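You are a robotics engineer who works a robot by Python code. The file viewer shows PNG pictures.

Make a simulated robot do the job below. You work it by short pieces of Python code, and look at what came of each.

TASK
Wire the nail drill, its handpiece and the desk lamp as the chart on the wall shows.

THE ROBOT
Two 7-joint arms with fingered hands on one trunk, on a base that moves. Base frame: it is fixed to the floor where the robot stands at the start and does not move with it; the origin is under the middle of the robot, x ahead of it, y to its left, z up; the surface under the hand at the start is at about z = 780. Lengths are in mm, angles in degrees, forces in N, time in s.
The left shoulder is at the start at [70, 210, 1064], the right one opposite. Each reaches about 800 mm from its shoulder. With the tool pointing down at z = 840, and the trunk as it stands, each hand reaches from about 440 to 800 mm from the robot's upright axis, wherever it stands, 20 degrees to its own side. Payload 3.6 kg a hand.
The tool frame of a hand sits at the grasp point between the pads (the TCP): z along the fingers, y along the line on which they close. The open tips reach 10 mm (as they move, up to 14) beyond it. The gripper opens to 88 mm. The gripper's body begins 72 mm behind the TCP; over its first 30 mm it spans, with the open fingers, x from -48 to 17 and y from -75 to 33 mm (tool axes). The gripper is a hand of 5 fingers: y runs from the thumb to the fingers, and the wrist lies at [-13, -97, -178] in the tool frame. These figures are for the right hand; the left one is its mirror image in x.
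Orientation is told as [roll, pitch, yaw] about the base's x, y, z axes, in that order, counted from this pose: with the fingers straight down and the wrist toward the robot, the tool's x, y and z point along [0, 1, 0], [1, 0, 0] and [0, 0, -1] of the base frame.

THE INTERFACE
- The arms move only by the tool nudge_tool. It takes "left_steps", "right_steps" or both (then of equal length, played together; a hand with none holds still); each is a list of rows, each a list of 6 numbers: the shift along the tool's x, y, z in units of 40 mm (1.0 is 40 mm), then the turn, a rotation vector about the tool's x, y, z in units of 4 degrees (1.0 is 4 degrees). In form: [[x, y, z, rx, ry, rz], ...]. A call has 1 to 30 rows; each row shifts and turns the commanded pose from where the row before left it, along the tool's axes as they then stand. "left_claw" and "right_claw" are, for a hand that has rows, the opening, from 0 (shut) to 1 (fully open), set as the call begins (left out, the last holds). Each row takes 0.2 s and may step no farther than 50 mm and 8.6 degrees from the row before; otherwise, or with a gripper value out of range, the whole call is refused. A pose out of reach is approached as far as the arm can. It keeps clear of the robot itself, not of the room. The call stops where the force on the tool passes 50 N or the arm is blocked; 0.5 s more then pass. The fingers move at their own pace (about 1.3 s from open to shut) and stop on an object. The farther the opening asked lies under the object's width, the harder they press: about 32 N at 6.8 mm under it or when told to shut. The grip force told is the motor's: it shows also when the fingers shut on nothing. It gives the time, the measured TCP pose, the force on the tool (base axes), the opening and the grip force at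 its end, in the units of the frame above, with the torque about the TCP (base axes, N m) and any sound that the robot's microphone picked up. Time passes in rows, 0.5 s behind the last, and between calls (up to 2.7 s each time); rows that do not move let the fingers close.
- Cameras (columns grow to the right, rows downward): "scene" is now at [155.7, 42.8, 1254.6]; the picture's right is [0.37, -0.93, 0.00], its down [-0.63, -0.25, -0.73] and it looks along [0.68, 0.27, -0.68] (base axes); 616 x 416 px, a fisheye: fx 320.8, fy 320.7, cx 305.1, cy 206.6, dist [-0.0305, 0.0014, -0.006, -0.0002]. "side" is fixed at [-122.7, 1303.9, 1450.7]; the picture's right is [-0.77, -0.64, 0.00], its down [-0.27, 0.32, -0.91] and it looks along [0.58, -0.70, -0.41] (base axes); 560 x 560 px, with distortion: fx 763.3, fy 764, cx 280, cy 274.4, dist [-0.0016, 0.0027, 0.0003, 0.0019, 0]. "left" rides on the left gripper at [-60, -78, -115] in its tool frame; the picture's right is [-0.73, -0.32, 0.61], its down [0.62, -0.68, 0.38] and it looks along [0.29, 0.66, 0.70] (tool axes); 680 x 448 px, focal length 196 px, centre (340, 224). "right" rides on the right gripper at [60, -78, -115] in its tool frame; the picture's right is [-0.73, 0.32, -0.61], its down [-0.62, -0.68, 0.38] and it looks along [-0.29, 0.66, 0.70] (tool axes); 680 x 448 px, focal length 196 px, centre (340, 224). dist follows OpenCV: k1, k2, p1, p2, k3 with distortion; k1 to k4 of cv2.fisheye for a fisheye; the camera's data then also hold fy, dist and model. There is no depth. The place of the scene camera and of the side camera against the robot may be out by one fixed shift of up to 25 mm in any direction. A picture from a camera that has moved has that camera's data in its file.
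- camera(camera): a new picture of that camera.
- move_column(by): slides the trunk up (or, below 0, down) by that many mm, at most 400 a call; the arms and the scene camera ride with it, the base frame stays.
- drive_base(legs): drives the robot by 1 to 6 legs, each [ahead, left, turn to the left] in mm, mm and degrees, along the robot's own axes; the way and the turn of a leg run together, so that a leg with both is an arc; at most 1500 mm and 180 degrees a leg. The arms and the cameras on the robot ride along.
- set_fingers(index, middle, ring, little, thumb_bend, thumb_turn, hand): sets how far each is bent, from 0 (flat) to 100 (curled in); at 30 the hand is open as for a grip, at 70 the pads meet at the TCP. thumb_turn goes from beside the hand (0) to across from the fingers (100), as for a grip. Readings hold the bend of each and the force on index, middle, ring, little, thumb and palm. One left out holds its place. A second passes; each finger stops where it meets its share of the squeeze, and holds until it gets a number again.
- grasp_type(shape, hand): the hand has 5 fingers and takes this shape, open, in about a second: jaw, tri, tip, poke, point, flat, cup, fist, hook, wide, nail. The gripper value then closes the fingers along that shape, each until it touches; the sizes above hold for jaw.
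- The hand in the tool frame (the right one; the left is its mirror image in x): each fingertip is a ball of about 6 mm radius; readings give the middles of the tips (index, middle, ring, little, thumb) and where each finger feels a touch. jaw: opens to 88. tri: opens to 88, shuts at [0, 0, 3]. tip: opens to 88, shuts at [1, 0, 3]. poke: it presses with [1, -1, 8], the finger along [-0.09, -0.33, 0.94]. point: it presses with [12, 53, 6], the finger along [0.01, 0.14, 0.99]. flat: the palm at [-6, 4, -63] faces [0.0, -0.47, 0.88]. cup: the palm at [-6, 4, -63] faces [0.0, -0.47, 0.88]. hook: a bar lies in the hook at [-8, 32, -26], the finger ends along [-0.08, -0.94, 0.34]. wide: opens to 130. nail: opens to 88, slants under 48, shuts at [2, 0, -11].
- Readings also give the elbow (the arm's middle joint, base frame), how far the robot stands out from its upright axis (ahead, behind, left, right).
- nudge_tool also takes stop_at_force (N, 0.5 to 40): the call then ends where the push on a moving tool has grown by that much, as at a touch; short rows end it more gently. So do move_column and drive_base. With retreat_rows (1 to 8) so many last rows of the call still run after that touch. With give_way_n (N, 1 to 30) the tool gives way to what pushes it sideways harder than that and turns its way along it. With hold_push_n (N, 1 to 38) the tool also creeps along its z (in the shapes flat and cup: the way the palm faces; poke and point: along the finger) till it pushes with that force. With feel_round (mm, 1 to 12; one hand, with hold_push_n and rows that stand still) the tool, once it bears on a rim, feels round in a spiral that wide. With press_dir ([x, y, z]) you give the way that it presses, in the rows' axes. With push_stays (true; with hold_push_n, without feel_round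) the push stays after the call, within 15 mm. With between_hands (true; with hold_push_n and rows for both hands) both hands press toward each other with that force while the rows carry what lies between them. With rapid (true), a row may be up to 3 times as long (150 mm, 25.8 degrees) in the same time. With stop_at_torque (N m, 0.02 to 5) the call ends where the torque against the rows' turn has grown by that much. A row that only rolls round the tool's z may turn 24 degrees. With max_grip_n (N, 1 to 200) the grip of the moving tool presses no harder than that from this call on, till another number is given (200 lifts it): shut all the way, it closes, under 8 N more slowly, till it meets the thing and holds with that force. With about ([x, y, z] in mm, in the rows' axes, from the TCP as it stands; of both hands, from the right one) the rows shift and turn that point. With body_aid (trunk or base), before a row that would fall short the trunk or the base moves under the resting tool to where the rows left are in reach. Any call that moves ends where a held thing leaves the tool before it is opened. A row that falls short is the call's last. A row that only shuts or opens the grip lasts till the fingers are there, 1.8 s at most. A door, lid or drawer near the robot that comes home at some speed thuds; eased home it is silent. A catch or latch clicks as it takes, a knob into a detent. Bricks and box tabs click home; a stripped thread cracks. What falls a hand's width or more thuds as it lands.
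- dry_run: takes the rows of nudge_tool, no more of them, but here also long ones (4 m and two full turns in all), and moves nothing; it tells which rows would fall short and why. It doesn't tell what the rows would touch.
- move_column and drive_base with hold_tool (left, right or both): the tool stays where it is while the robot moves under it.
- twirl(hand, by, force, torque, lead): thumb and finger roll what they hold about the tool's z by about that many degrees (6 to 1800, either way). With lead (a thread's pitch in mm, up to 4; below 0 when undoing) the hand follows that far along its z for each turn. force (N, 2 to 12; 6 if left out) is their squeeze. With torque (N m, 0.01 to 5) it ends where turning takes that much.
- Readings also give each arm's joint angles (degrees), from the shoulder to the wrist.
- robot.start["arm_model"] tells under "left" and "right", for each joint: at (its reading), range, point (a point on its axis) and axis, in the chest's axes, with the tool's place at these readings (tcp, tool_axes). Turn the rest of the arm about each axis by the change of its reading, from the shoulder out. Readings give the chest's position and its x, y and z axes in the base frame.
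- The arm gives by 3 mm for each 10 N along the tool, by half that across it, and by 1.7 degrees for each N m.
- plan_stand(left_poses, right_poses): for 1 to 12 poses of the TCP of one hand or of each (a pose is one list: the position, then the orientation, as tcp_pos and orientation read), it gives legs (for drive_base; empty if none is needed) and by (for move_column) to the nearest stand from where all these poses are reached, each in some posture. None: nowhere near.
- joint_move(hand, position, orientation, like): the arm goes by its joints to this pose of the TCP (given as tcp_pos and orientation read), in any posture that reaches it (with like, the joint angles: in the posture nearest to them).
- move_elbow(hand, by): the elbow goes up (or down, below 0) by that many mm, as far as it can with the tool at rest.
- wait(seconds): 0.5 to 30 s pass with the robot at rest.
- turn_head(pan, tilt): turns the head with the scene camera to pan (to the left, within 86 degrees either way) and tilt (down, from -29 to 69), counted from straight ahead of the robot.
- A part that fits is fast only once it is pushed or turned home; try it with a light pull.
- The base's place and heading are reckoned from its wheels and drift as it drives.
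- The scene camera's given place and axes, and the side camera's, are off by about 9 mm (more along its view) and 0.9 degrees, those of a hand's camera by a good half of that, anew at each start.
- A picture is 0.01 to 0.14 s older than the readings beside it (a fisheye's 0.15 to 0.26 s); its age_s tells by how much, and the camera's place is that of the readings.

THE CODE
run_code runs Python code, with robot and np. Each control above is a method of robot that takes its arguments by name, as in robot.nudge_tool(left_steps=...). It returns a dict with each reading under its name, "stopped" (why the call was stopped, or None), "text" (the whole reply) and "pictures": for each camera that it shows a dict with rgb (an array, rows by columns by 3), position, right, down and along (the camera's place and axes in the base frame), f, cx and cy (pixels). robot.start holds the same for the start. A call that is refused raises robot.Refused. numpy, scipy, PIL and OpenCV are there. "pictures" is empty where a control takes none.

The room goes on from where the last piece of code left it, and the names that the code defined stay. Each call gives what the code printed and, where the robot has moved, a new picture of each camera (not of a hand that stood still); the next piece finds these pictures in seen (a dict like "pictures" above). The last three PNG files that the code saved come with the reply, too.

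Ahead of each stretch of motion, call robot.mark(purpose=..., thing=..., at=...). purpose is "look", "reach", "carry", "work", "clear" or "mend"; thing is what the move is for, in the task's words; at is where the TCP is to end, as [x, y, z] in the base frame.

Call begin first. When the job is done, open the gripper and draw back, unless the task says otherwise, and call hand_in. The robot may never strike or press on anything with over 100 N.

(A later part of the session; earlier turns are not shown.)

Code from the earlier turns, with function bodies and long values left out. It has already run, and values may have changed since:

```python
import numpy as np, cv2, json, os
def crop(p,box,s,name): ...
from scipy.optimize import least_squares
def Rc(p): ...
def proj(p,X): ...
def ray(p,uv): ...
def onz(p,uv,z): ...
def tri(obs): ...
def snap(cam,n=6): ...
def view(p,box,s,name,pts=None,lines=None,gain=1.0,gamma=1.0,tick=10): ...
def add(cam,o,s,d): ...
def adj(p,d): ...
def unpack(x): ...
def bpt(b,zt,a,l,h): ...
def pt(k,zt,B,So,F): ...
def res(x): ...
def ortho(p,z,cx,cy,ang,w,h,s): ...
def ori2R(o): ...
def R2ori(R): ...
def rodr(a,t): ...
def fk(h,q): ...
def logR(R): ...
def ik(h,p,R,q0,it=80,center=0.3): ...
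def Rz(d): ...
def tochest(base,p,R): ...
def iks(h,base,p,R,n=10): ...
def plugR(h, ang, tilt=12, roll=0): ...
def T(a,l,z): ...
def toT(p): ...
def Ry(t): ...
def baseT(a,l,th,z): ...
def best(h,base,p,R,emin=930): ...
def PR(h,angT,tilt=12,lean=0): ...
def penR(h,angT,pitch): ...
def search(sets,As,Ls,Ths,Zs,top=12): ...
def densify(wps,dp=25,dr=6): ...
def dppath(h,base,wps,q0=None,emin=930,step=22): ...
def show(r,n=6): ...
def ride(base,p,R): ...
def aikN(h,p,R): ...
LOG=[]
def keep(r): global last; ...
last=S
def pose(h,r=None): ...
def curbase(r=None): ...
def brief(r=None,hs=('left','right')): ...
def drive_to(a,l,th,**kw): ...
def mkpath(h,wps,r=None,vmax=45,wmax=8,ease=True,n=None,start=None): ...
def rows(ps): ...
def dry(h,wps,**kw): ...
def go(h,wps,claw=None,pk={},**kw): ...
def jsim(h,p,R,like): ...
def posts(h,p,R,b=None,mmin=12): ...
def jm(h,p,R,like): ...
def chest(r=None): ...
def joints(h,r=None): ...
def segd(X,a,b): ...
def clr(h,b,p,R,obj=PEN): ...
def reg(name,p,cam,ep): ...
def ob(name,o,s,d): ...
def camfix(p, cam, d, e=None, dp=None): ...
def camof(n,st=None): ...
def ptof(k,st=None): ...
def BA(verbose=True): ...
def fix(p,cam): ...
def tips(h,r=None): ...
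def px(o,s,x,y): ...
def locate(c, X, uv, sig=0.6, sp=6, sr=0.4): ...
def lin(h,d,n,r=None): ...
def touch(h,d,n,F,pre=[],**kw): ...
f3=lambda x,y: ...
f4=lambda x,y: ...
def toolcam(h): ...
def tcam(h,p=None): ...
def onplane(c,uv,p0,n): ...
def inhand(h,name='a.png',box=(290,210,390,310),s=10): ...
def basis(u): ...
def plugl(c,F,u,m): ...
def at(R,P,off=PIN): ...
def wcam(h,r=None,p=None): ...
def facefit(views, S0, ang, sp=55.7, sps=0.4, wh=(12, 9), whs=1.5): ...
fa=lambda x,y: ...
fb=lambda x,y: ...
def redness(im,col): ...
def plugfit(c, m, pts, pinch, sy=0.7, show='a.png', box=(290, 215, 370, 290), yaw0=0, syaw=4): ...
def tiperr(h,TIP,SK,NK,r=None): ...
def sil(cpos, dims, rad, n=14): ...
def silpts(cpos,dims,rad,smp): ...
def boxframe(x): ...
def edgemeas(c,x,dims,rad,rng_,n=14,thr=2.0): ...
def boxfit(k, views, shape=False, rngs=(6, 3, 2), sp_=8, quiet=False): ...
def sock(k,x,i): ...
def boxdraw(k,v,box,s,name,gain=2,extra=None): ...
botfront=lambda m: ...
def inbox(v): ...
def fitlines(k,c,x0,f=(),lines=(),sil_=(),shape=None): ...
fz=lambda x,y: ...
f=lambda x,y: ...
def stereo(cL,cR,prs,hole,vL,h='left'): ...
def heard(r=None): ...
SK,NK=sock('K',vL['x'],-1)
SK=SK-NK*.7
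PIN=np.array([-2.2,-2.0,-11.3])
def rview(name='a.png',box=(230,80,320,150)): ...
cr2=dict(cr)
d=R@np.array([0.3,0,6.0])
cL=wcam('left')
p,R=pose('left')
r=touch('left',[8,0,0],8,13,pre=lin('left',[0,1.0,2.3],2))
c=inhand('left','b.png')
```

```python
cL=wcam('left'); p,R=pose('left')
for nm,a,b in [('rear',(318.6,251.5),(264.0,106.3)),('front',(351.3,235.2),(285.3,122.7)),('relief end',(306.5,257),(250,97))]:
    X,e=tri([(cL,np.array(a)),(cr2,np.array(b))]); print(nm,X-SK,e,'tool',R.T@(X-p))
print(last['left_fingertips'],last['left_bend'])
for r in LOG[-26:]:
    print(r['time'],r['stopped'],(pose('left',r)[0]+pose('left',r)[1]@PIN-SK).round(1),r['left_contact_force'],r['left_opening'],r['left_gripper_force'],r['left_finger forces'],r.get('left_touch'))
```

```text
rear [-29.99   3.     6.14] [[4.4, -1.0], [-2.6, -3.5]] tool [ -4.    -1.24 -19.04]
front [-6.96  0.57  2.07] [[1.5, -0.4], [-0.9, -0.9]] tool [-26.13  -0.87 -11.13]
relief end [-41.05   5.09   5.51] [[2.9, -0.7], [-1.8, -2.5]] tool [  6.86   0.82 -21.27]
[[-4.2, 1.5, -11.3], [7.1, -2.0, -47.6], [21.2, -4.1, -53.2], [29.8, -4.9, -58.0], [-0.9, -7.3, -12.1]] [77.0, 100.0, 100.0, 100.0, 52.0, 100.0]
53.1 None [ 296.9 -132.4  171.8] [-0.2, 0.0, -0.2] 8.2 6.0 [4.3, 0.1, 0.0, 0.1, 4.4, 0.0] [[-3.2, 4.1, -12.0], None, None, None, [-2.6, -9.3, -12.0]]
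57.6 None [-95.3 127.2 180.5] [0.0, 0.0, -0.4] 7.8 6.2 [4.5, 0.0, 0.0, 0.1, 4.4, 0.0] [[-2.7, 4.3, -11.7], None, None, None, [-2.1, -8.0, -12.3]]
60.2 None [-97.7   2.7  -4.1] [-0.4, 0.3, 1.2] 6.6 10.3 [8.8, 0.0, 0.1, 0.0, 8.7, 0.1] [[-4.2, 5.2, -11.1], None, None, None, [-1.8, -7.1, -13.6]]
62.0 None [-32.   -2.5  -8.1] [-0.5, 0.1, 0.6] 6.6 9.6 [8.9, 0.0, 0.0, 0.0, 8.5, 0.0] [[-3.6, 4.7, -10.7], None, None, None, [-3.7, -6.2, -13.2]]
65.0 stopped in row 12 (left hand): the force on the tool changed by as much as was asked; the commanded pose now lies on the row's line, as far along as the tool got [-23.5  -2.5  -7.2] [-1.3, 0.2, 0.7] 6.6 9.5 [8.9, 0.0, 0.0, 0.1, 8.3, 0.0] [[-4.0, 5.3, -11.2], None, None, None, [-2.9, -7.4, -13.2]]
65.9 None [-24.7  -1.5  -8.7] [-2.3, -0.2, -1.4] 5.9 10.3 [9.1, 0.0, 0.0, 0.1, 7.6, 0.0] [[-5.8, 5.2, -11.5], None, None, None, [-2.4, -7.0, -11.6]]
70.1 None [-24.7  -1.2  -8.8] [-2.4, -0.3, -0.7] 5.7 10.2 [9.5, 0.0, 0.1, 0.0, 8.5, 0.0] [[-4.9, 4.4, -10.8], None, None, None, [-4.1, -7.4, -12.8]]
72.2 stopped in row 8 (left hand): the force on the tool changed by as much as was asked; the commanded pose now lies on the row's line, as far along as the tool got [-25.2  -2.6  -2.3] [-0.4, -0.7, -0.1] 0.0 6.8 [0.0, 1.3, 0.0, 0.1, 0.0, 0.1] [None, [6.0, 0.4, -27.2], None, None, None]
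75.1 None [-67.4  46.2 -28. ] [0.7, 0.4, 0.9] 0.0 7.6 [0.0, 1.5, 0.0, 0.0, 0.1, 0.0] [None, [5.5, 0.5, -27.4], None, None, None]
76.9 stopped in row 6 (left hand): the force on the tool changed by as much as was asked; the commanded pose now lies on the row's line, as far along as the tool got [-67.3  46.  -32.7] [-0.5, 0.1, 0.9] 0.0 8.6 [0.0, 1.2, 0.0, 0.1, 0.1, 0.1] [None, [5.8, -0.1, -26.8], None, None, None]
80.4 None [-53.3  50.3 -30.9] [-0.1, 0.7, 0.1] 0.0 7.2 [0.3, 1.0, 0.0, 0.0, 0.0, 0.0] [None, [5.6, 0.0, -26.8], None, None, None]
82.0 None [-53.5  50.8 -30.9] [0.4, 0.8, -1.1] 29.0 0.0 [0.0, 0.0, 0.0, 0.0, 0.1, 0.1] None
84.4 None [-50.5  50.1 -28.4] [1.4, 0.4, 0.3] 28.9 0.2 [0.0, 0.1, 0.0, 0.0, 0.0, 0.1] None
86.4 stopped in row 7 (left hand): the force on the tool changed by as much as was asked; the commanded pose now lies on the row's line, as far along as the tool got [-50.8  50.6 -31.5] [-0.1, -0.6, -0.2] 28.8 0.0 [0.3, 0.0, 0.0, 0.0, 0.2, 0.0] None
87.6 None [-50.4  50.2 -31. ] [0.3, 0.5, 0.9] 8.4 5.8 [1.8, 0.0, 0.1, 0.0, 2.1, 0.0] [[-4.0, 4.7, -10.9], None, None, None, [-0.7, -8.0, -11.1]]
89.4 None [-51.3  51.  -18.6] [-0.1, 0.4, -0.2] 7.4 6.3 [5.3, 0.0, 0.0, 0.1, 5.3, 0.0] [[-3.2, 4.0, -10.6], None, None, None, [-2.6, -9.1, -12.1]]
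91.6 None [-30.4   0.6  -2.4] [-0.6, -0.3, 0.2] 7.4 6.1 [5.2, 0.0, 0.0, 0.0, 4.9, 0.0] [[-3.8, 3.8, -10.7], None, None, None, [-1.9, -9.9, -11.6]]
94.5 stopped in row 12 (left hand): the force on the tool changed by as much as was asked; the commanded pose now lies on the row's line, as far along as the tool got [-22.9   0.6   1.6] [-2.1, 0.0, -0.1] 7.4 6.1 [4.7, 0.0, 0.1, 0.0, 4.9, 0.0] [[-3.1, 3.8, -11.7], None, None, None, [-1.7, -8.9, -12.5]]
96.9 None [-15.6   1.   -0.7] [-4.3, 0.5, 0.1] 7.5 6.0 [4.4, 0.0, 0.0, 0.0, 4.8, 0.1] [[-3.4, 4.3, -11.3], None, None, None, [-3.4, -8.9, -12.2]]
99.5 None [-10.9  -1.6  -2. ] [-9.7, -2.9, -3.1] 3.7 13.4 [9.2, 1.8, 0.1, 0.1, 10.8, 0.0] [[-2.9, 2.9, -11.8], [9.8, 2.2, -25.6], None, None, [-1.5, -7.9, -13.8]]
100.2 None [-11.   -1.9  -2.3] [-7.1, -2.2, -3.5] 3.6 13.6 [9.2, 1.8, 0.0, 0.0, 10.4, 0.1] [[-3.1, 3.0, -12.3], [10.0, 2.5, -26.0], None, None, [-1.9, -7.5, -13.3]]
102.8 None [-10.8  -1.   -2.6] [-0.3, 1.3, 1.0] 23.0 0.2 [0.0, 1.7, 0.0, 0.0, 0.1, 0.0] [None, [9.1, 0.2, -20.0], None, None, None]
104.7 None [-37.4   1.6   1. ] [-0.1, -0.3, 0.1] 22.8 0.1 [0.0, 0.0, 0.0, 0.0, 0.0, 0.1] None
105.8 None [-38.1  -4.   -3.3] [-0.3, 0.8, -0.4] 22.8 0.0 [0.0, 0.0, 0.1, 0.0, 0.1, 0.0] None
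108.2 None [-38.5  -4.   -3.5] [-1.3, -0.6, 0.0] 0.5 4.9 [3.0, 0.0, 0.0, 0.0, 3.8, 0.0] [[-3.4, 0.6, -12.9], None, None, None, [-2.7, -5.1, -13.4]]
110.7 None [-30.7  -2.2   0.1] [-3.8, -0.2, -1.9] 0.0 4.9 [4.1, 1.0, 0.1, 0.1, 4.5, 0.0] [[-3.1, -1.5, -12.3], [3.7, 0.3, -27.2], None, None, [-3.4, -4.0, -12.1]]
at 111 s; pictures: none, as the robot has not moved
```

```python
for i,r in enumerate(LOG[:-26]):
    print(i,r['time'],r['left_shape'],r['left_tcp_pos'],r['left_orientation'],r['left_contact_force'],r['left_opening'],r['left_gripper_force'],r['left_finger forces'],r['left_bend'],'\n     ',[r['left_fingertips'][k] for k in(0,1,4)],r.get('left_touch'),list(r['pictures'].keys()))
```

```text
0 1.8 jaw [419.9, 507.2, 1062.5] [-0.1, 0.2, 17.0] [0.4, 0.0, 0.3] 87.8 0.1 [0.0, 0.0, 0.0, 0.0, 0.0, 0.0] [30.0, 30.0, 30.0, 30.0, 30.0, 97.0] 
      [[-5.4, 49.1, 2.4], [9.7, 50.2, 2.5], [0.1, -49.9, 0.1]] None []
1 6.3 jaw [418.7, 505.4, 1063.9] [-0.1, 0.1, 17.0] [0.4, -0.4, -0.3] 87.8 0.1 [0.0, 0.1, 0.1, 0.0, 0.0, 0.0] [30.0, 30.0, 30.0, 30.0, 30.0, 97.0] 
      [[-5.4, 49.1, 2.4], [9.7, 50.2, 2.5], [0.1, -49.9, 0.1]] None []
2 7.2 tri [418.8, 505.5, 1063.9] [0.0, 0.0, 17.0] [-0.3, -0.4, 0.7] 86.1 0.1 [0.1, 0.0, 0.0, 0.0, 0.0, 0.1] [31.0, 30.0, 92.0, 92.0, 30.0, 97.0] 
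      [[-7.3, 49.0, 2.1], [6.8, 50.4, 3.1], [0.1, -49.9, 0.1]] None []
3 11.5 tri [604.9, 479.3, 1061.2] [-8.1, -0.3, 21.5] [0.0, 0.4, 0.1] 86.1 0.1 [0.0, 0.1, 0.0, 0.0, 0.1, 0.0] [31.0, 30.0, 95.0, 96.0, 30.0, 97.0] 
      [[-7.3, 49.0, 2.1], [6.8, 50.4, 3.1], [0.1, -49.9, 0.1]] None []
4 15.1 tri [763.4, 292.1, 838.8] [-6.7, 0.3, 42.2] [-0.2, 0.3, -0.5] 32.6 0.0 [0.1, 0.1, 0.0, 0.0, 0.0, 0.0] [56.0, 56.0, 95.0, 96.0, 55.0, 100.0] 
      [[-6.3, 21.0, 3.1], [6.9, 21.7, 2.9], [0.3, -21.4, 1.9]] None []
5 16.7 tri [758.6, 293.2, 793.8] [-7.0, -0.1, 39.7] [-0.1, -0.5, 1.6] 32.6 0.1 [0.0, 1.5, 0.1, 0.0, 0.1, 0.0] [56.0, 56.0, 95.0, 96.0, 55.0, 100.0] 
      [[-6.3, 21.0, 3.1], [6.9, 21.7, 2.9], [0.3, -21.4, 1.9]] [None, [8.4, 36.4, -0.6], None, None, None] []
6 17.9 tri [760.0, 293.0, 793.4] [-6.9, -0.5, 39.8] [-0.6, -1.3, 1.2] 31.8 0.1 [0.1, 2.3, 0.0, 0.0, 0.1, 0.0] [56.0, 56.0, 95.0, 96.0, 55.0, 100.0] 
      [[-6.3, 21.0, 3.1], [7.8, 21.1, 2.7], [0.3, -21.4, 1.9]] [None, [8.0, 34.5, 1.5], None, None, None] []
7 19.4 tri [755.3, 288.7, 793.6] [-6.9, -0.2, 39.8] [-0.1, 0.8, 0.1] 20.7 0.1 [0.1, 0.1, 0.0, 0.0, 0.0, 0.1] [58.0, 59.0, 95.0, 96.0, 61.0, 100.0] 
      [[-6.8, 17.7, 4.0], [8.0, 17.6, 2.9], [0.0, -18.2, 2.7]] None []
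8 21.6 tri [730.1, 274.8, 808.7] [-7.3, -0.1, 33.8] [-0.6, -0.4, 0.2] 28.0 0.0 [0.0, 0.1, 0.0, 0.0, 0.0, 0.0] [55.0, 55.0, 95.0, 96.0, 58.0, 100.0] 
      [[-6.9, 21.4, 3.7], [8.3, 21.6, 3.4], [-0.1, -22.1, 3.3]] None []
9 24.5 tri [732.6, 271.0, 791.5] [-7.3, -0.1, 33.8] [0.0, 0.2, 0.9] 28.7 0.1 [0.0, 1.4, 0.0, 0.0, 0.0, 0.0] [55.0, 56.0, 95.0, 96.0, 58.0, 100.0] 
      [[-6.9, 21.4, 3.7], [7.2, 20.6, 3.6], [-0.1, -22.1, 3.3]] [None, [9.7, 19.5, 9.6], None, None, None] []
10 25.9 tri [730.5, 274.5, 791.1] [-7.3, 0.0, 33.8] [-0.2, 1.0, 0.9] 6.4 14.5 [7.0, 6.4, 0.0, 0.1, 13.7, 0.0] [67.0, 67.0, 97.0, 98.0, 67.0, 100.0] 
      [[-7.6, 8.2, 2.6], [7.8, 10.0, 3.1], [-0.8, -10.2, 1.7]] [[-7.0, 5.8, 4.3], [6.9, 6.9, 3.0], None, None, [0.0, -6.9, 4.4]] []
11 27.5 tri [741.1, 279.4, 847.4] [-7.3, 0.1, 33.8] [0.2, -0.5, 0.4] 3.8 16.4 [8.1, 9.9, 0.0, 0.0, 15.0, 0.0] [69.0, 67.0, 100.0, 100.0, 67.0, 100.0] 
      [[-8.6, 5.8, 2.8], [5.9, 8.6, 3.7], [-0.8, -10.2, 1.7]] [[-8.6, 2.8, 4.0], [4.9, 7.5, 4.0], None, None, [-1.5, -5.8, 4.1]] []
12 30.6 tri [742.6, 278.3, 1034.8] [-7.3, 0.1, 33.7] [-0.2, 0.9, -0.2] 0.0 21.4 [0.0, 0.1, 0.2, 0.0, 0.0, 0.0] [67.0, 72.0, 96.0, 97.0, 70.0, 100.0] 
      [[-7.5, 4.9, 3.7], [7.4, -1.2, 1.9], [-2.1, -1.8, 1.8]] None []
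13 31.6 nail [742.0, 279.3, 1037.0] [-7.3, 0.1, 33.8] [0.2, 0.7, -0.3] 79.7 0.0 [0.1, 0.0, 0.1, 0.0, 0.0, 0.0] [33.0, 92.0, 96.0, 97.0, 34.0, 98.0] 
      [[-1.5, 45.9, 3.8], [8.0, -3.8, -38.6], [0.0, -43.6, 2.7]] None []
14 35.2 nail [740.7, 278.1, 861.8] [-7.3, 0.1, 33.8] [-1.6, -0.3, 0.4] 86.3 0.1 [0.0, 0.0, 0.0, 0.0, 0.0, 0.0] [30.0, 93.0, 95.0, 96.0, 26.0, 97.0] 
      [[0.5, 49.5, 2.6], [8.1, -2.8, -38.9], [-1.1, -51.3, 1.2]] None []
15 37.1 nail [760.8, 262.2, 804.0] [-6.8, -0.1, 26.4] [-1.1, -0.1, 0.2] 27.6 0.0 [0.0, 0.0, 0.0, 0.0, 0.1, 0.1] [70.0, 93.0, 95.0, 96.0, 48.0, 100.0] 
      [[-1.5, 17.7, -11.3], [8.1, -2.8, -38.9], [-0.7, -21.0, -11.6]] None []
16 38.4 nail [759.4, 260.3, 781.5] [-6.8, -0.2, 26.4] [0.2, -0.2, -0.3] 24.9 0.0 [0.1, 0.0, 0.1, 0.0, 0.1, 0.0] [70.0, 93.0, 95.0, 96.0, 50.0, 100.0] 
      [[-2.3, 17.9, -9.4], [6.7, -4.0, -39.2], [-0.9, -18.9, -12.3]] None []
17 40.9 nail [758.1, 261.5, 775.4] [-6.8, -0.2, 26.4] [-0.4, 0.5, 0.8] 24.9 0.1 [0.9, 0.0, 0.1, 0.0, 0.6, 0.0] [70.0, 93.0, 95.0, 96.0, 50.0, 100.0] 
      [[-2.3, 17.9, -9.4], [6.7, -4.0, -39.2], [-0.9, -18.9, -12.3]] [[-4.8, 15.6, -3.7], None, None, None, [2.4, -15.1, -6.0]] []
18 42.8 nail [758.9, 260.9, 773.9] [-6.8, -0.1, 26.4] [0.7, 1.0, 1.4] 8.8 6.6 [6.3, 0.1, 0.1, 0.1, 5.5, 0.0] [74.0, 98.0, 99.0, 100.0, 50.0, 100.0] 
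      [[-2.7, 7.9, -10.7], [6.6, -3.1, -46.9], [-1.6, -12.9, -11.5]] [[-2.8, 5.0, -11.0], None, None, None, [-1.8, -7.2, -11.8]] []
19 43.9 nail [759.7, 261.4, 798.2] [-6.8, -0.2, 26.4] [-0.4, -0.5, 0.1] 8.0 6.3 [4.4, 0.0, 0.0, 0.0, 4.6, 0.0] [74.0, 100.0, 100.0, 100.0, 50.0, 100.0] 
      [[-2.7, 7.9, -10.7], [7.5, -2.0, -49.3], [-1.6, -12.9, -11.5]] [[-2.9, 4.3, -11.3], None, None, None, [-1.2, -7.5, -12.4]] []
20 47.9 nail [759.7, 261.4, 798.0] [-6.8, -0.1, 26.4] [-0.5, 0.2, -0.3] 8.3 5.8 [4.6, 0.1, 0.0, 0.0, 4.7, 0.0] [74.0, 100.0, 100.0, 100.0, 50.0, 100.0] 
      [[-2.7, 7.9, -10.7], [7.5, -2.0, -49.3], [-1.6, -12.9, -11.5]] [[-3.1, 3.6, -12.2], None, None, None, [-1.8, -8.2, -12.1]] []
21 50.8 nail [758.6, 260.8, 978.8] [-6.8, -0.1, 26.4] [-0.8, 0.9, 0.4] 8.3 6.4 [4.8, 0.0, 0.1, 0.0, 4.8, 0.0] [74.0, 100.0, 100.0, 100.0, 50.0, 100.0] 
      [[-2.7, 7.9, -10.7], [7.5, -2.0, -49.3], [-2.3, -12.5, -12.4]] [[-3.0, 4.4, -12.0], None, None, None, [-3.4, -8.4, -11.9]] []
at 111 s; pictures: none, as the robot has not moved
```

```python
def dirfit(obs,F0,u0=np.array([1.,0,0]),r=6.1):
    # obs: list of (cam, edge points, front-centre px); every camera may be off by a small image shift
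    def un(x): u=u0+x[3]*np.cross([0,0,1],u0)+[0,0,x[4]]; return x[:3],u/np.linalg.norm(u)
    def rs(x):
        F,u=un(x); o=list((F-F0)/[3,1.5,1.5])
        for j,(c,E,fc) in enumerate(obs):
            sh=x[5+2*j:7+2*j]; o+=list(sh/1.5)
            for uv in E:
                d=ray(c,np.array(uv)+sh)[0]; n=np.cross(d,u); n/=np.linalg.norm(n); o.append((abs((F-c['position'])@n)-r)/.25)
            if fc is not None: o+=list((proj(c,F)[0]-fc-sh)/.7)
        return np.array(o)
    s=least_squares(rs,np.r_[F0,0,0,np.zeros(2*len(obs))]); F,u=un(s.x); sd=np.sqrt(np.diag(np.linalg.inv(s.jac.T@s.jac)))
    print('front-F0',F-F0,'yaw,pitch',np.degrees(s.x[3:5]),'sd',np.degrees(sd[3:5]),'shifts',s.x[5:],'rms',np.sqrt(np.mean(s.fun**2)).round(2)); return F,u
L_=lambda x,y:(290+x/10-.5,210+y/10-.5); R_=lambda x,y:(230+x/13-.5,80+y/13-.5)
obs=[(cL,[L_(270,318),L_(420,247),L_(570,177),L_(350,492),L_(500,417),L_(650,338)],L_(618,255)),(cr2,[R_(490,255),R_(620,360),R_(745,465),R_(440,445),R_(560,540),R_(670,628)],R_(725,558))]
F,u=dirfit(obs,SK-[6,0,0]); p,R=pose('left'); 
for s_ in(0,25.5,36): print(s_,F-u*s_-SK,R.T@(F-u*s_-p))
```

```text
front-F0 [-0.84  0.25  2.79] yaw,pitch [-7.54 -8.62] sd [0.62 1.01] shifts [ 1.59  0.41 -0.17 -1.01] rms 0.97
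0 [-6.84  0.25  2.79] [-26.32  -1.54 -11.52]
25.5 [-31.84   3.54   6.55] [ -2.25  -1.03 -19.94]
36 [-42.14   4.9    8.1 ] [  7.66  -0.82 -23.41]
at 111 s; pictures: none, as the robot has not moved
```

```python
p,R=pose('left')
robot.mark(purpose='work',thing='red plug into POWER PACK 24 V',at=(p+[11,-4.2,-4.8]).round().tolist())
r=touch('left',[5,0,0],5,8,pre=lin('left',[0,-4.2,-4.8],3),max_grip_n=10); print(heard(r)); print(pose('left')[0]-p)
rview('a.png'); c=inhand('left','b.png')
```

```text
t 112.7 stopped: None base [23.1, 161.8, 24.6] chest [25.6, 162.9, 1255.4]
left T [515.2 436.3 801.6] ori [-8.1, 34.9, 89.8] F [-2.3, -1.1, -0.4] M [-0.01, 0.0, 0.0] open 0.0 grip 9.7 
    q [64.9, 58.5, -104.4, 96.1, 64.5, -51.6, 118.7] ff [0.0, 1.9, 0.0, 0.1, 0.1, 0.1]
[]
None
[ 5.2 -4.5 -6.4]
tips [[-6.3, 0.2, -10.7], [-0.7, -6.3, -12.1]] touch [None, [8.6, -0.9, -27.0], None, None, None]
at 113 s; pictures: scene, left, side, a.png, b.png
```

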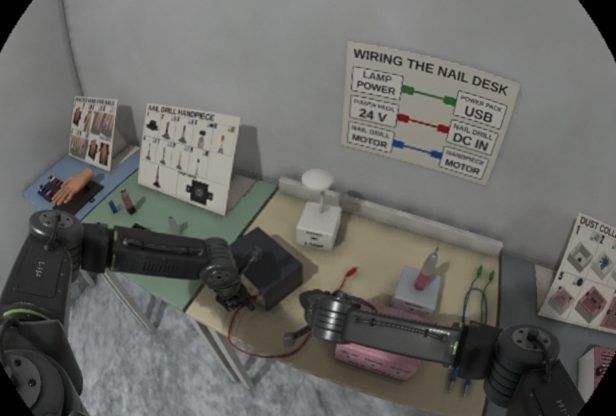

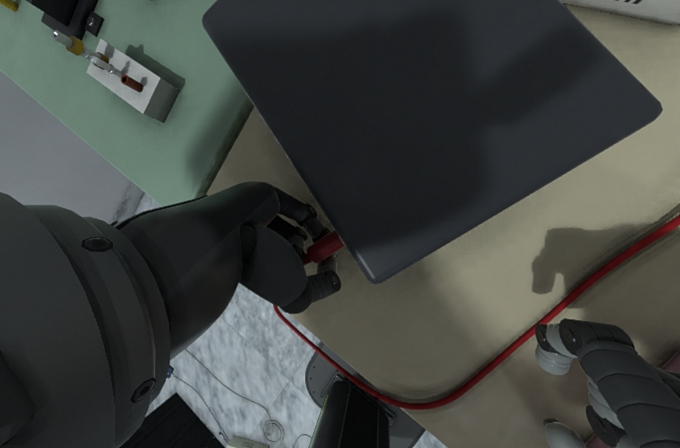

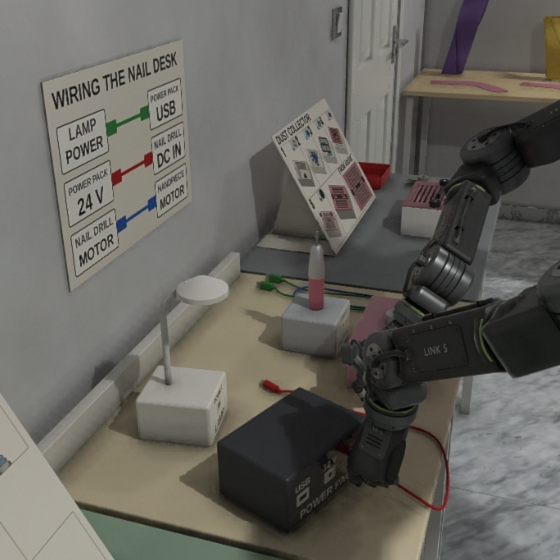

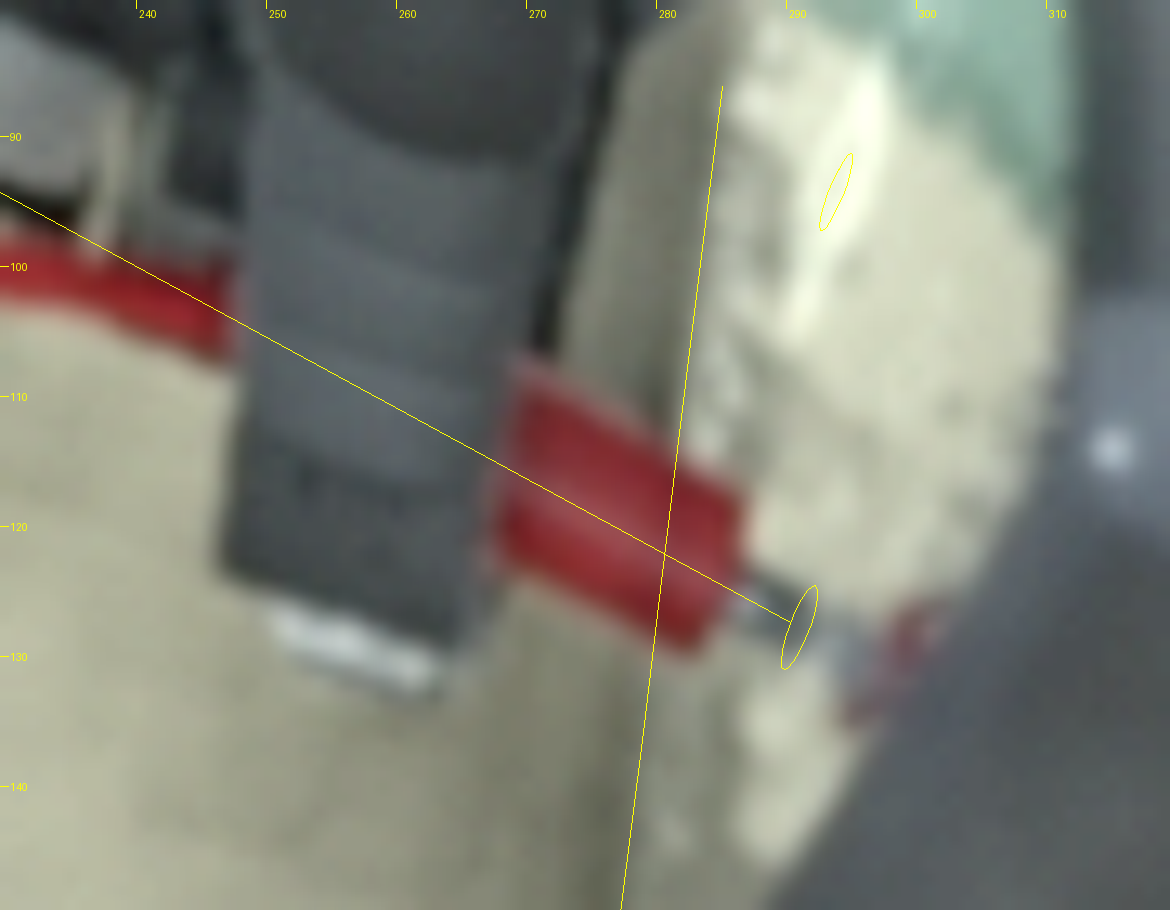

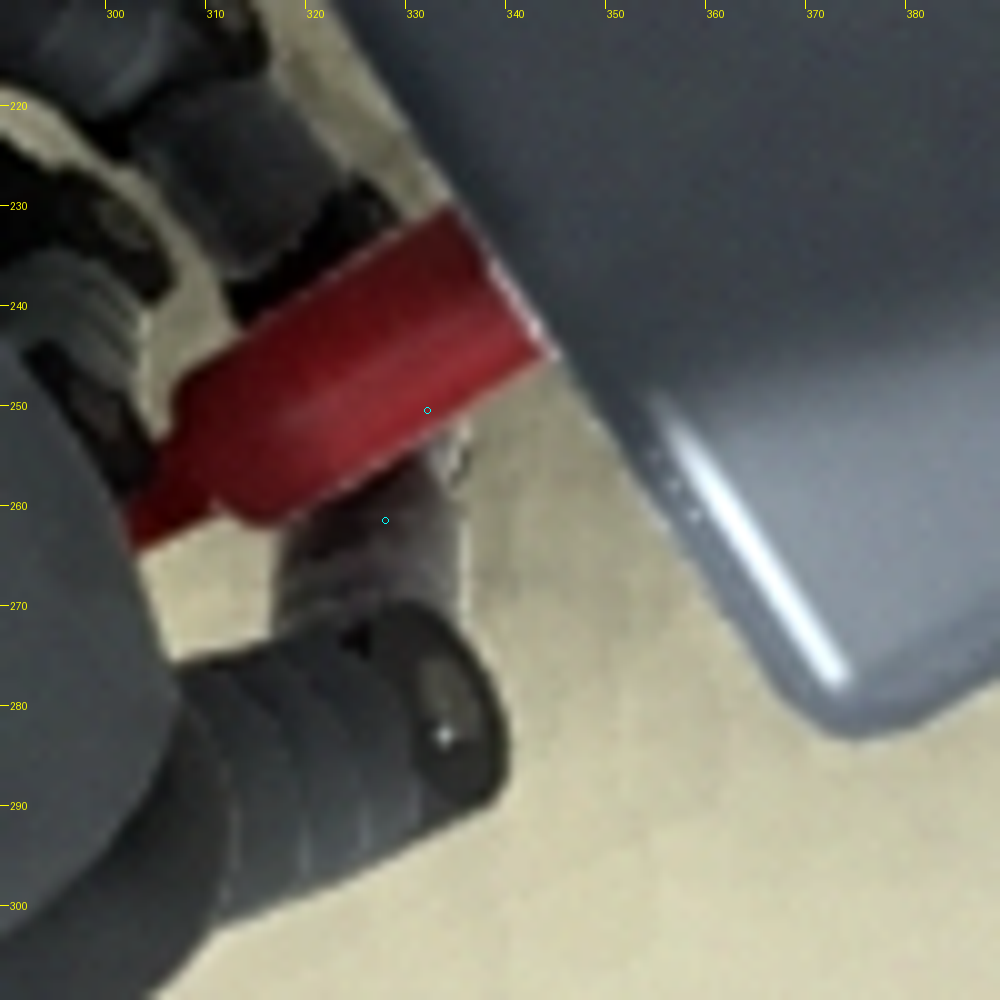

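```python
p,R=pose('left')
r=touch('left',[7,0.4,0.6],7,10); print(pose('left')[0]-p)
rview('a.png'); c=inhand('left','b.png')
```

```text
t 114.4 stopped: None base [23.0, 161.8, 24.6] chest [24.3, 163.2, 1254.8]
left T [520.6 435.2 803.2] ori [-8.1, 34.9, 90.1] F [-7.0, 0.9, 0.3] M [-0.01, -0.14, 0.08] open 0.0 grip 9.9 
    q [65.0, 57.6, -104.0, 95.0, 65.1, -51.9, 118.2] ff [0.1, 6.1, 0.0, 0.0, 0.0, 0.0]
[5.5 1.  1.6]
tips [[-6.3, 0.2, -10.7], [-0.7, -6.3, -12.1]] touch [None, [3.8, 0.8, -28.9], None, None, None]
at 114 s; pictures: scene, left, side, a.png, b.png
```

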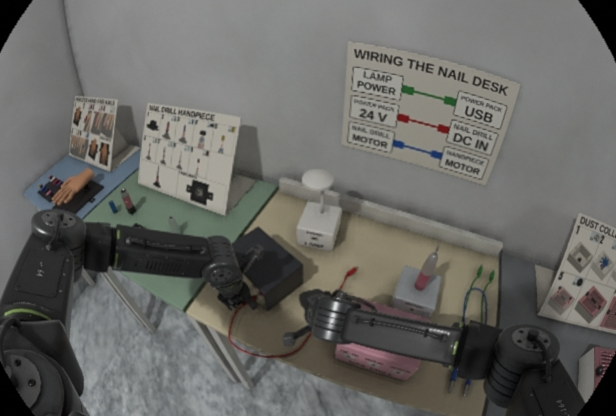

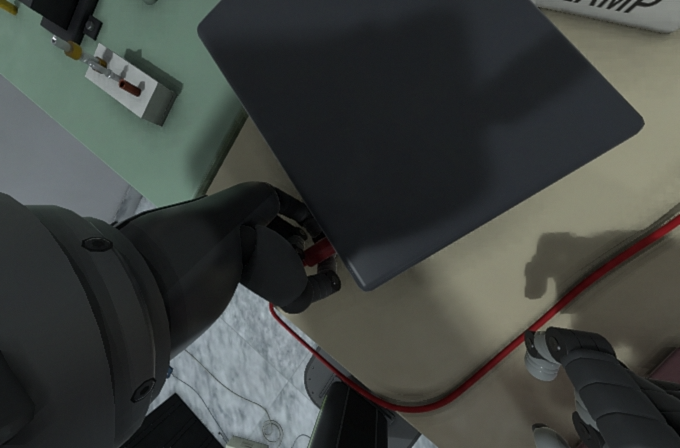

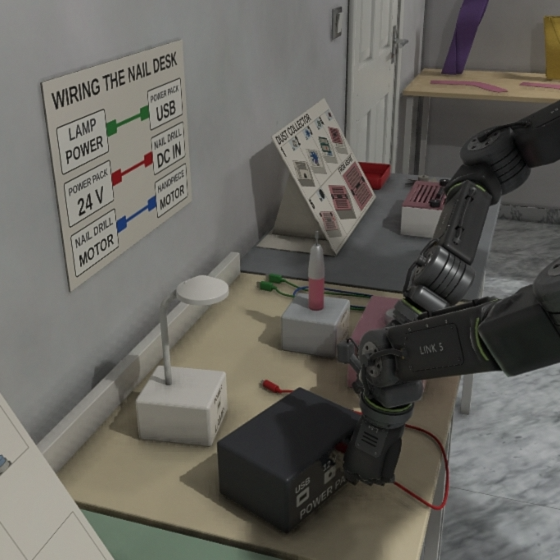

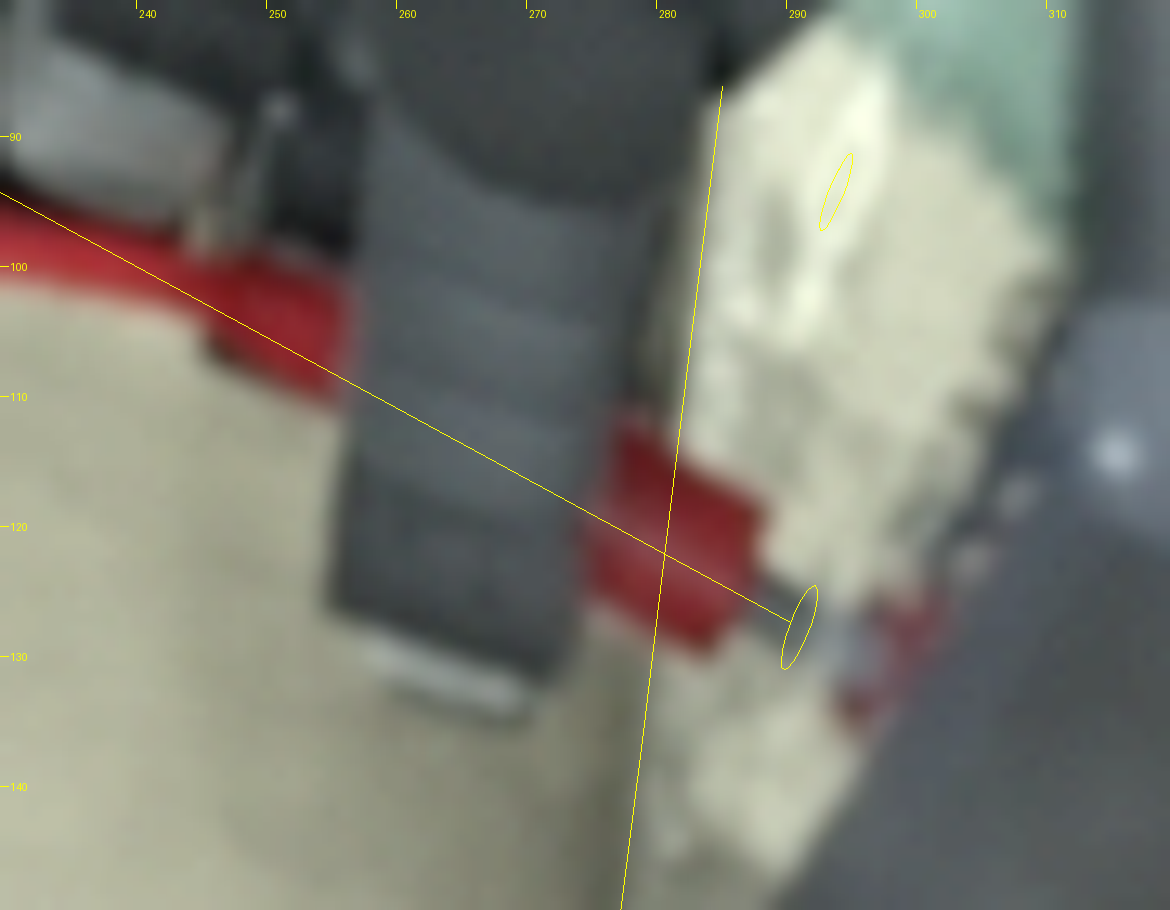

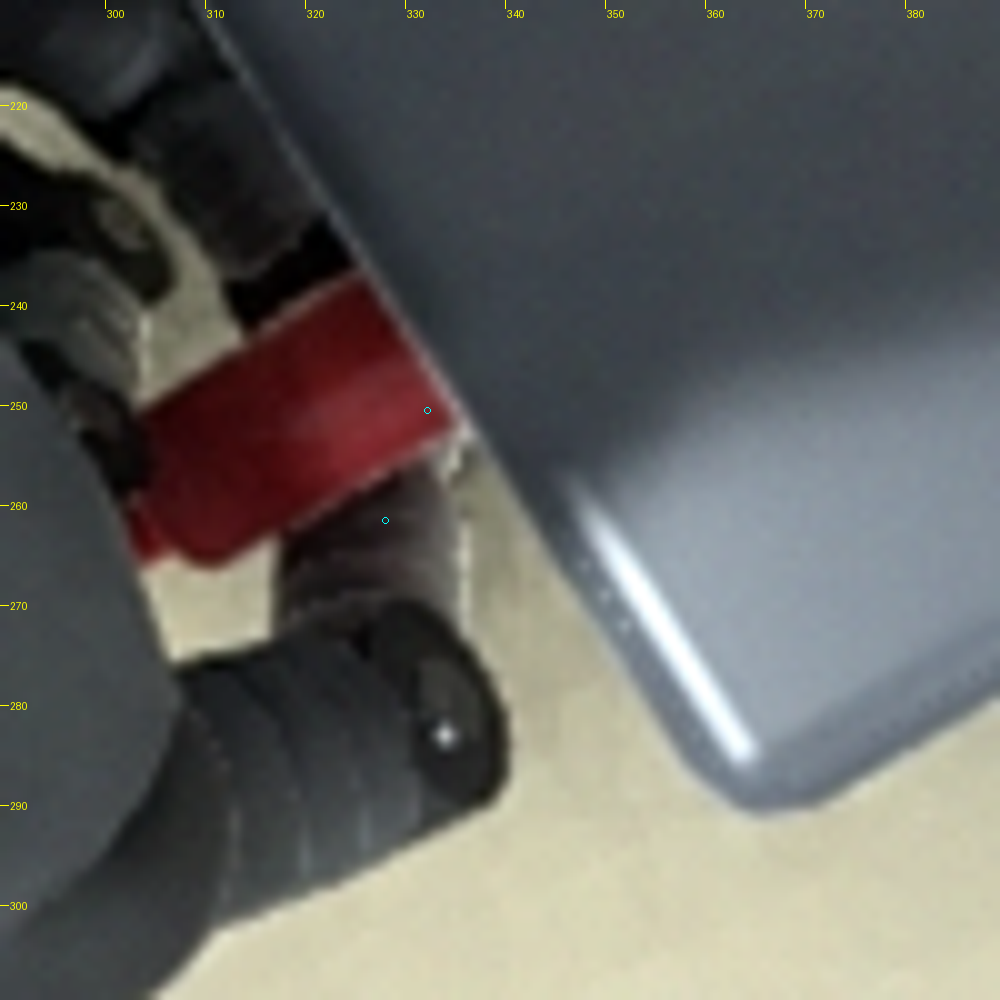

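```python
p,R=pose('left')
r=touch('left',[6,0,0],8,8); print(pose('left')[0]-p, heard(r))
rview('a.png'); c=inhand('left','b.png')
```

```text
t 116.5 stopped: None base [23.1, 161.8, 24.6] chest [23.8, 163.6, 1254.0]
left T [526.3 434.6 803. ] ori [-8.2, 34.9, 90.1] F [-9.7, 0.8, 0.2] M [-0.04, -0.18, 0.08] open 0.0 grip 10.0 
    q [65.1, 56.8, -103.7, 93.9, 65.7, -52.1, 117.9] ff [0.0, 8.8, 0.0, 0.0, 11.2, 0.1]
['heard: snap']
[ 5.5  1.6 -0.2] None
tips [[-6.3, 0.2, -10.7], [-0.7, -6.3, -12.1]] touch [None, [3.9, 1.4, -28.7], None, None, [-2.5, -2.9, -9.9]]
at 117 s; pictures: scene, left, side, a.png, b.png
```

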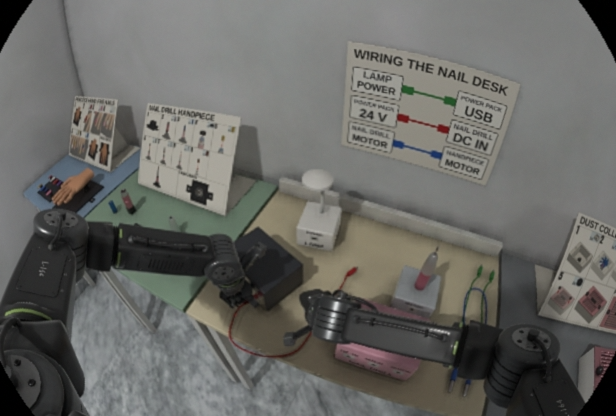

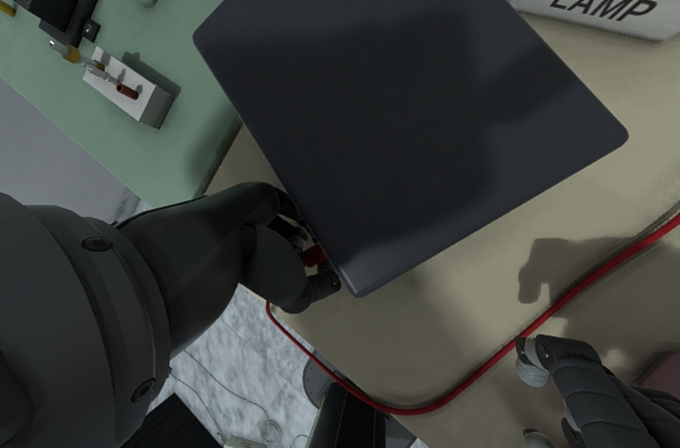

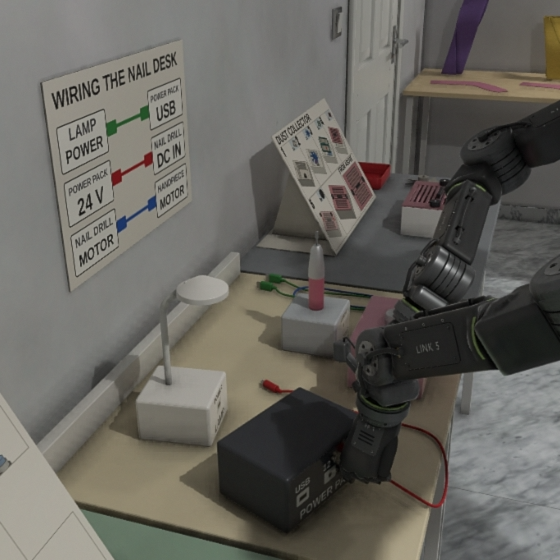

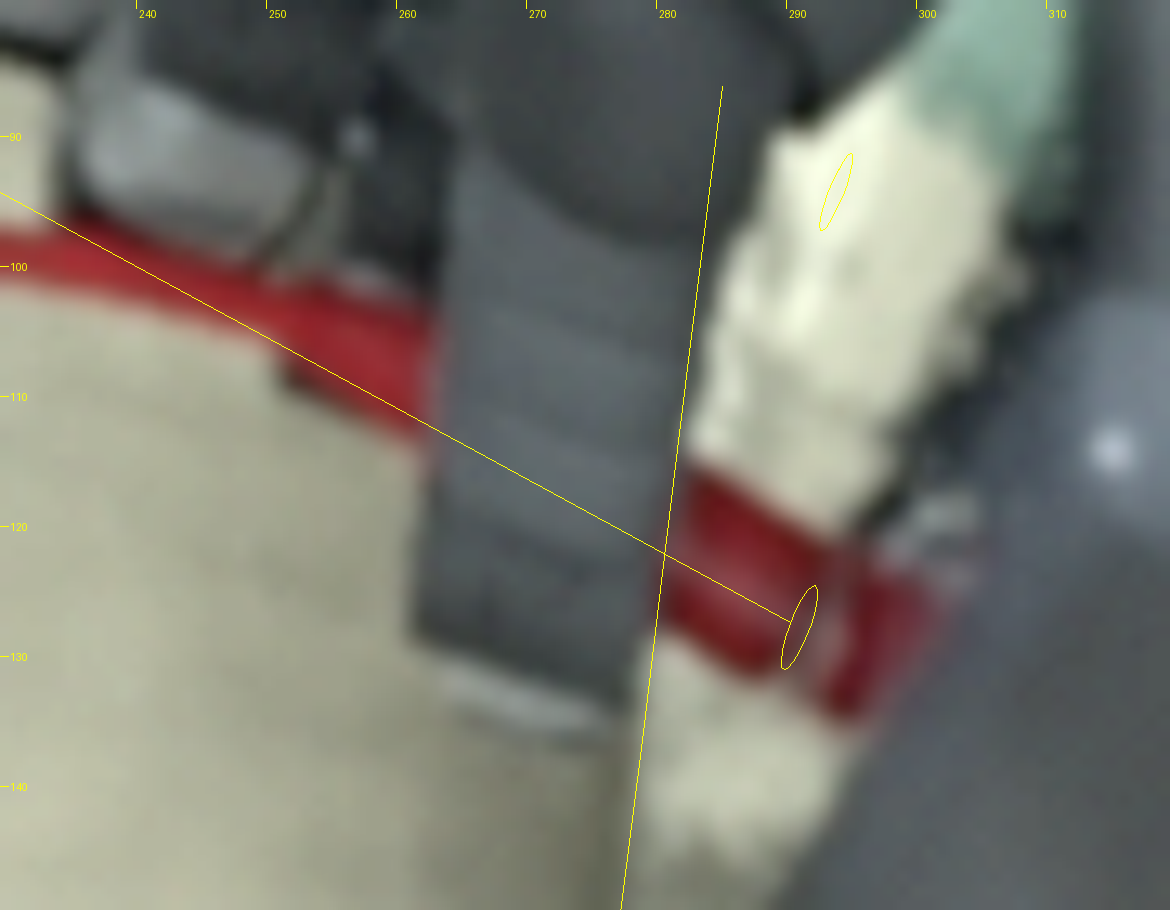

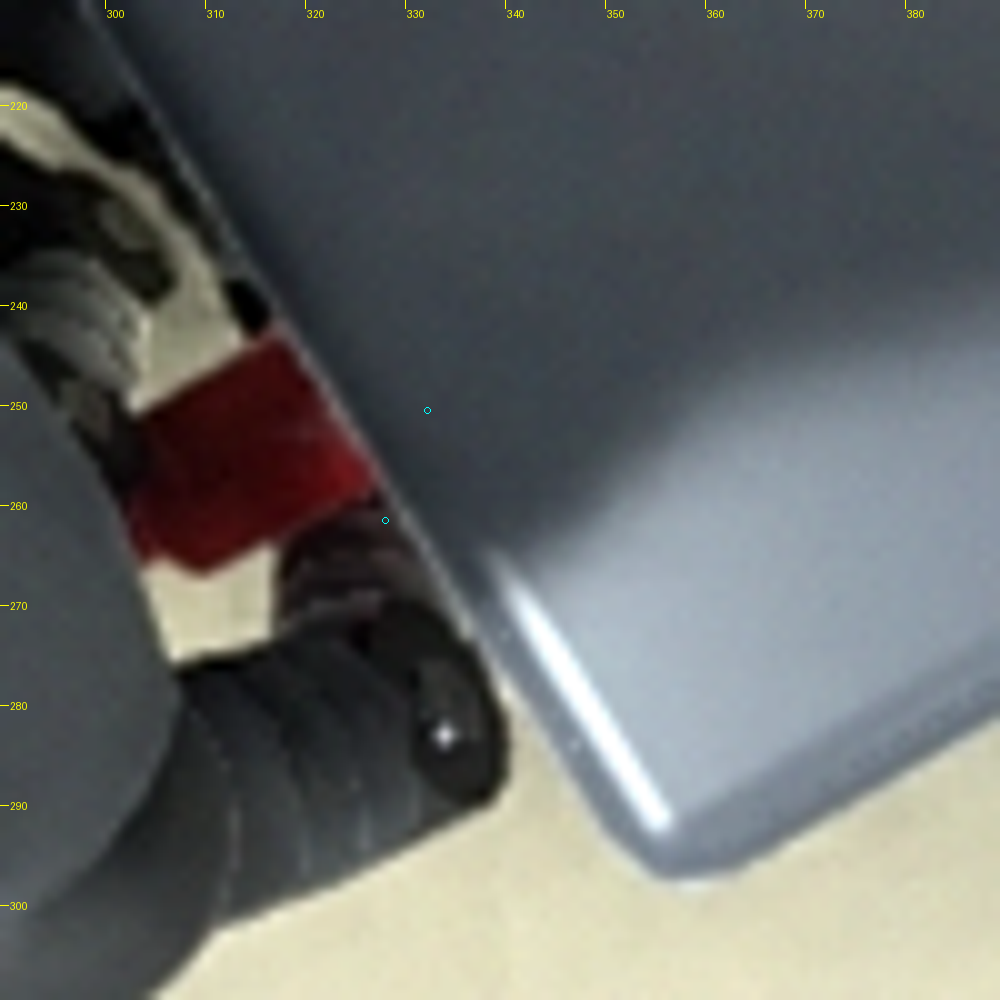

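```python
p,R=pose('left'); tiperr('left',PIN,SK,NK)
tg=SK+[-18.5,0,0]-R@PIN; d=tg-p; print(d,R.T@d)
robot.mark(purpose='work',thing='light pull on red plug in POWER PACK 24 V',at=tg.round().tolist())
d1=np.array([-2.5,0,0]); d2=d-d1-[1.5,0,0]
r=keep(robot.nudge_tool(left_steps=lin('left',d1,1)+lin('left',d2,3),left_claw=0.27)); brief(r,('left',)); tiperr('left',PIN,SK,NK)
rview('a.png'); c=inhand('left','b.png')
```

```text
tip: depth -14.5 left -4.1 up -4.9
[-3.98  4.05  4.92] [ 3.02  0.51 -6.86]
t 117.9 stopped: None base [23.1, 161.8, 24.6] chest [25.5, 162.8, 1255.3]
left T [525.8 437.9 808.4] ori [-8.1, 35.0, 89.9] F [-0.5, -0.1, 0.4] M [0.01, -0.01, 0.01] open 25.3 grip 0.0 
    q [65.5, 58.0, -103.4, 94.8, 66.1, -52.5, 116.9] ff [0.1, 0.0, 0.0, 0.0, 0.1, 0.0]
tip: depth -16.2 left -1.2 up 0.5
tips [[-2.1, 19.4, -11.0], [-2.2, -19.3, -11.2]] touch None
at 118 s; pictures: scene, left, side, a.png, b.png
```

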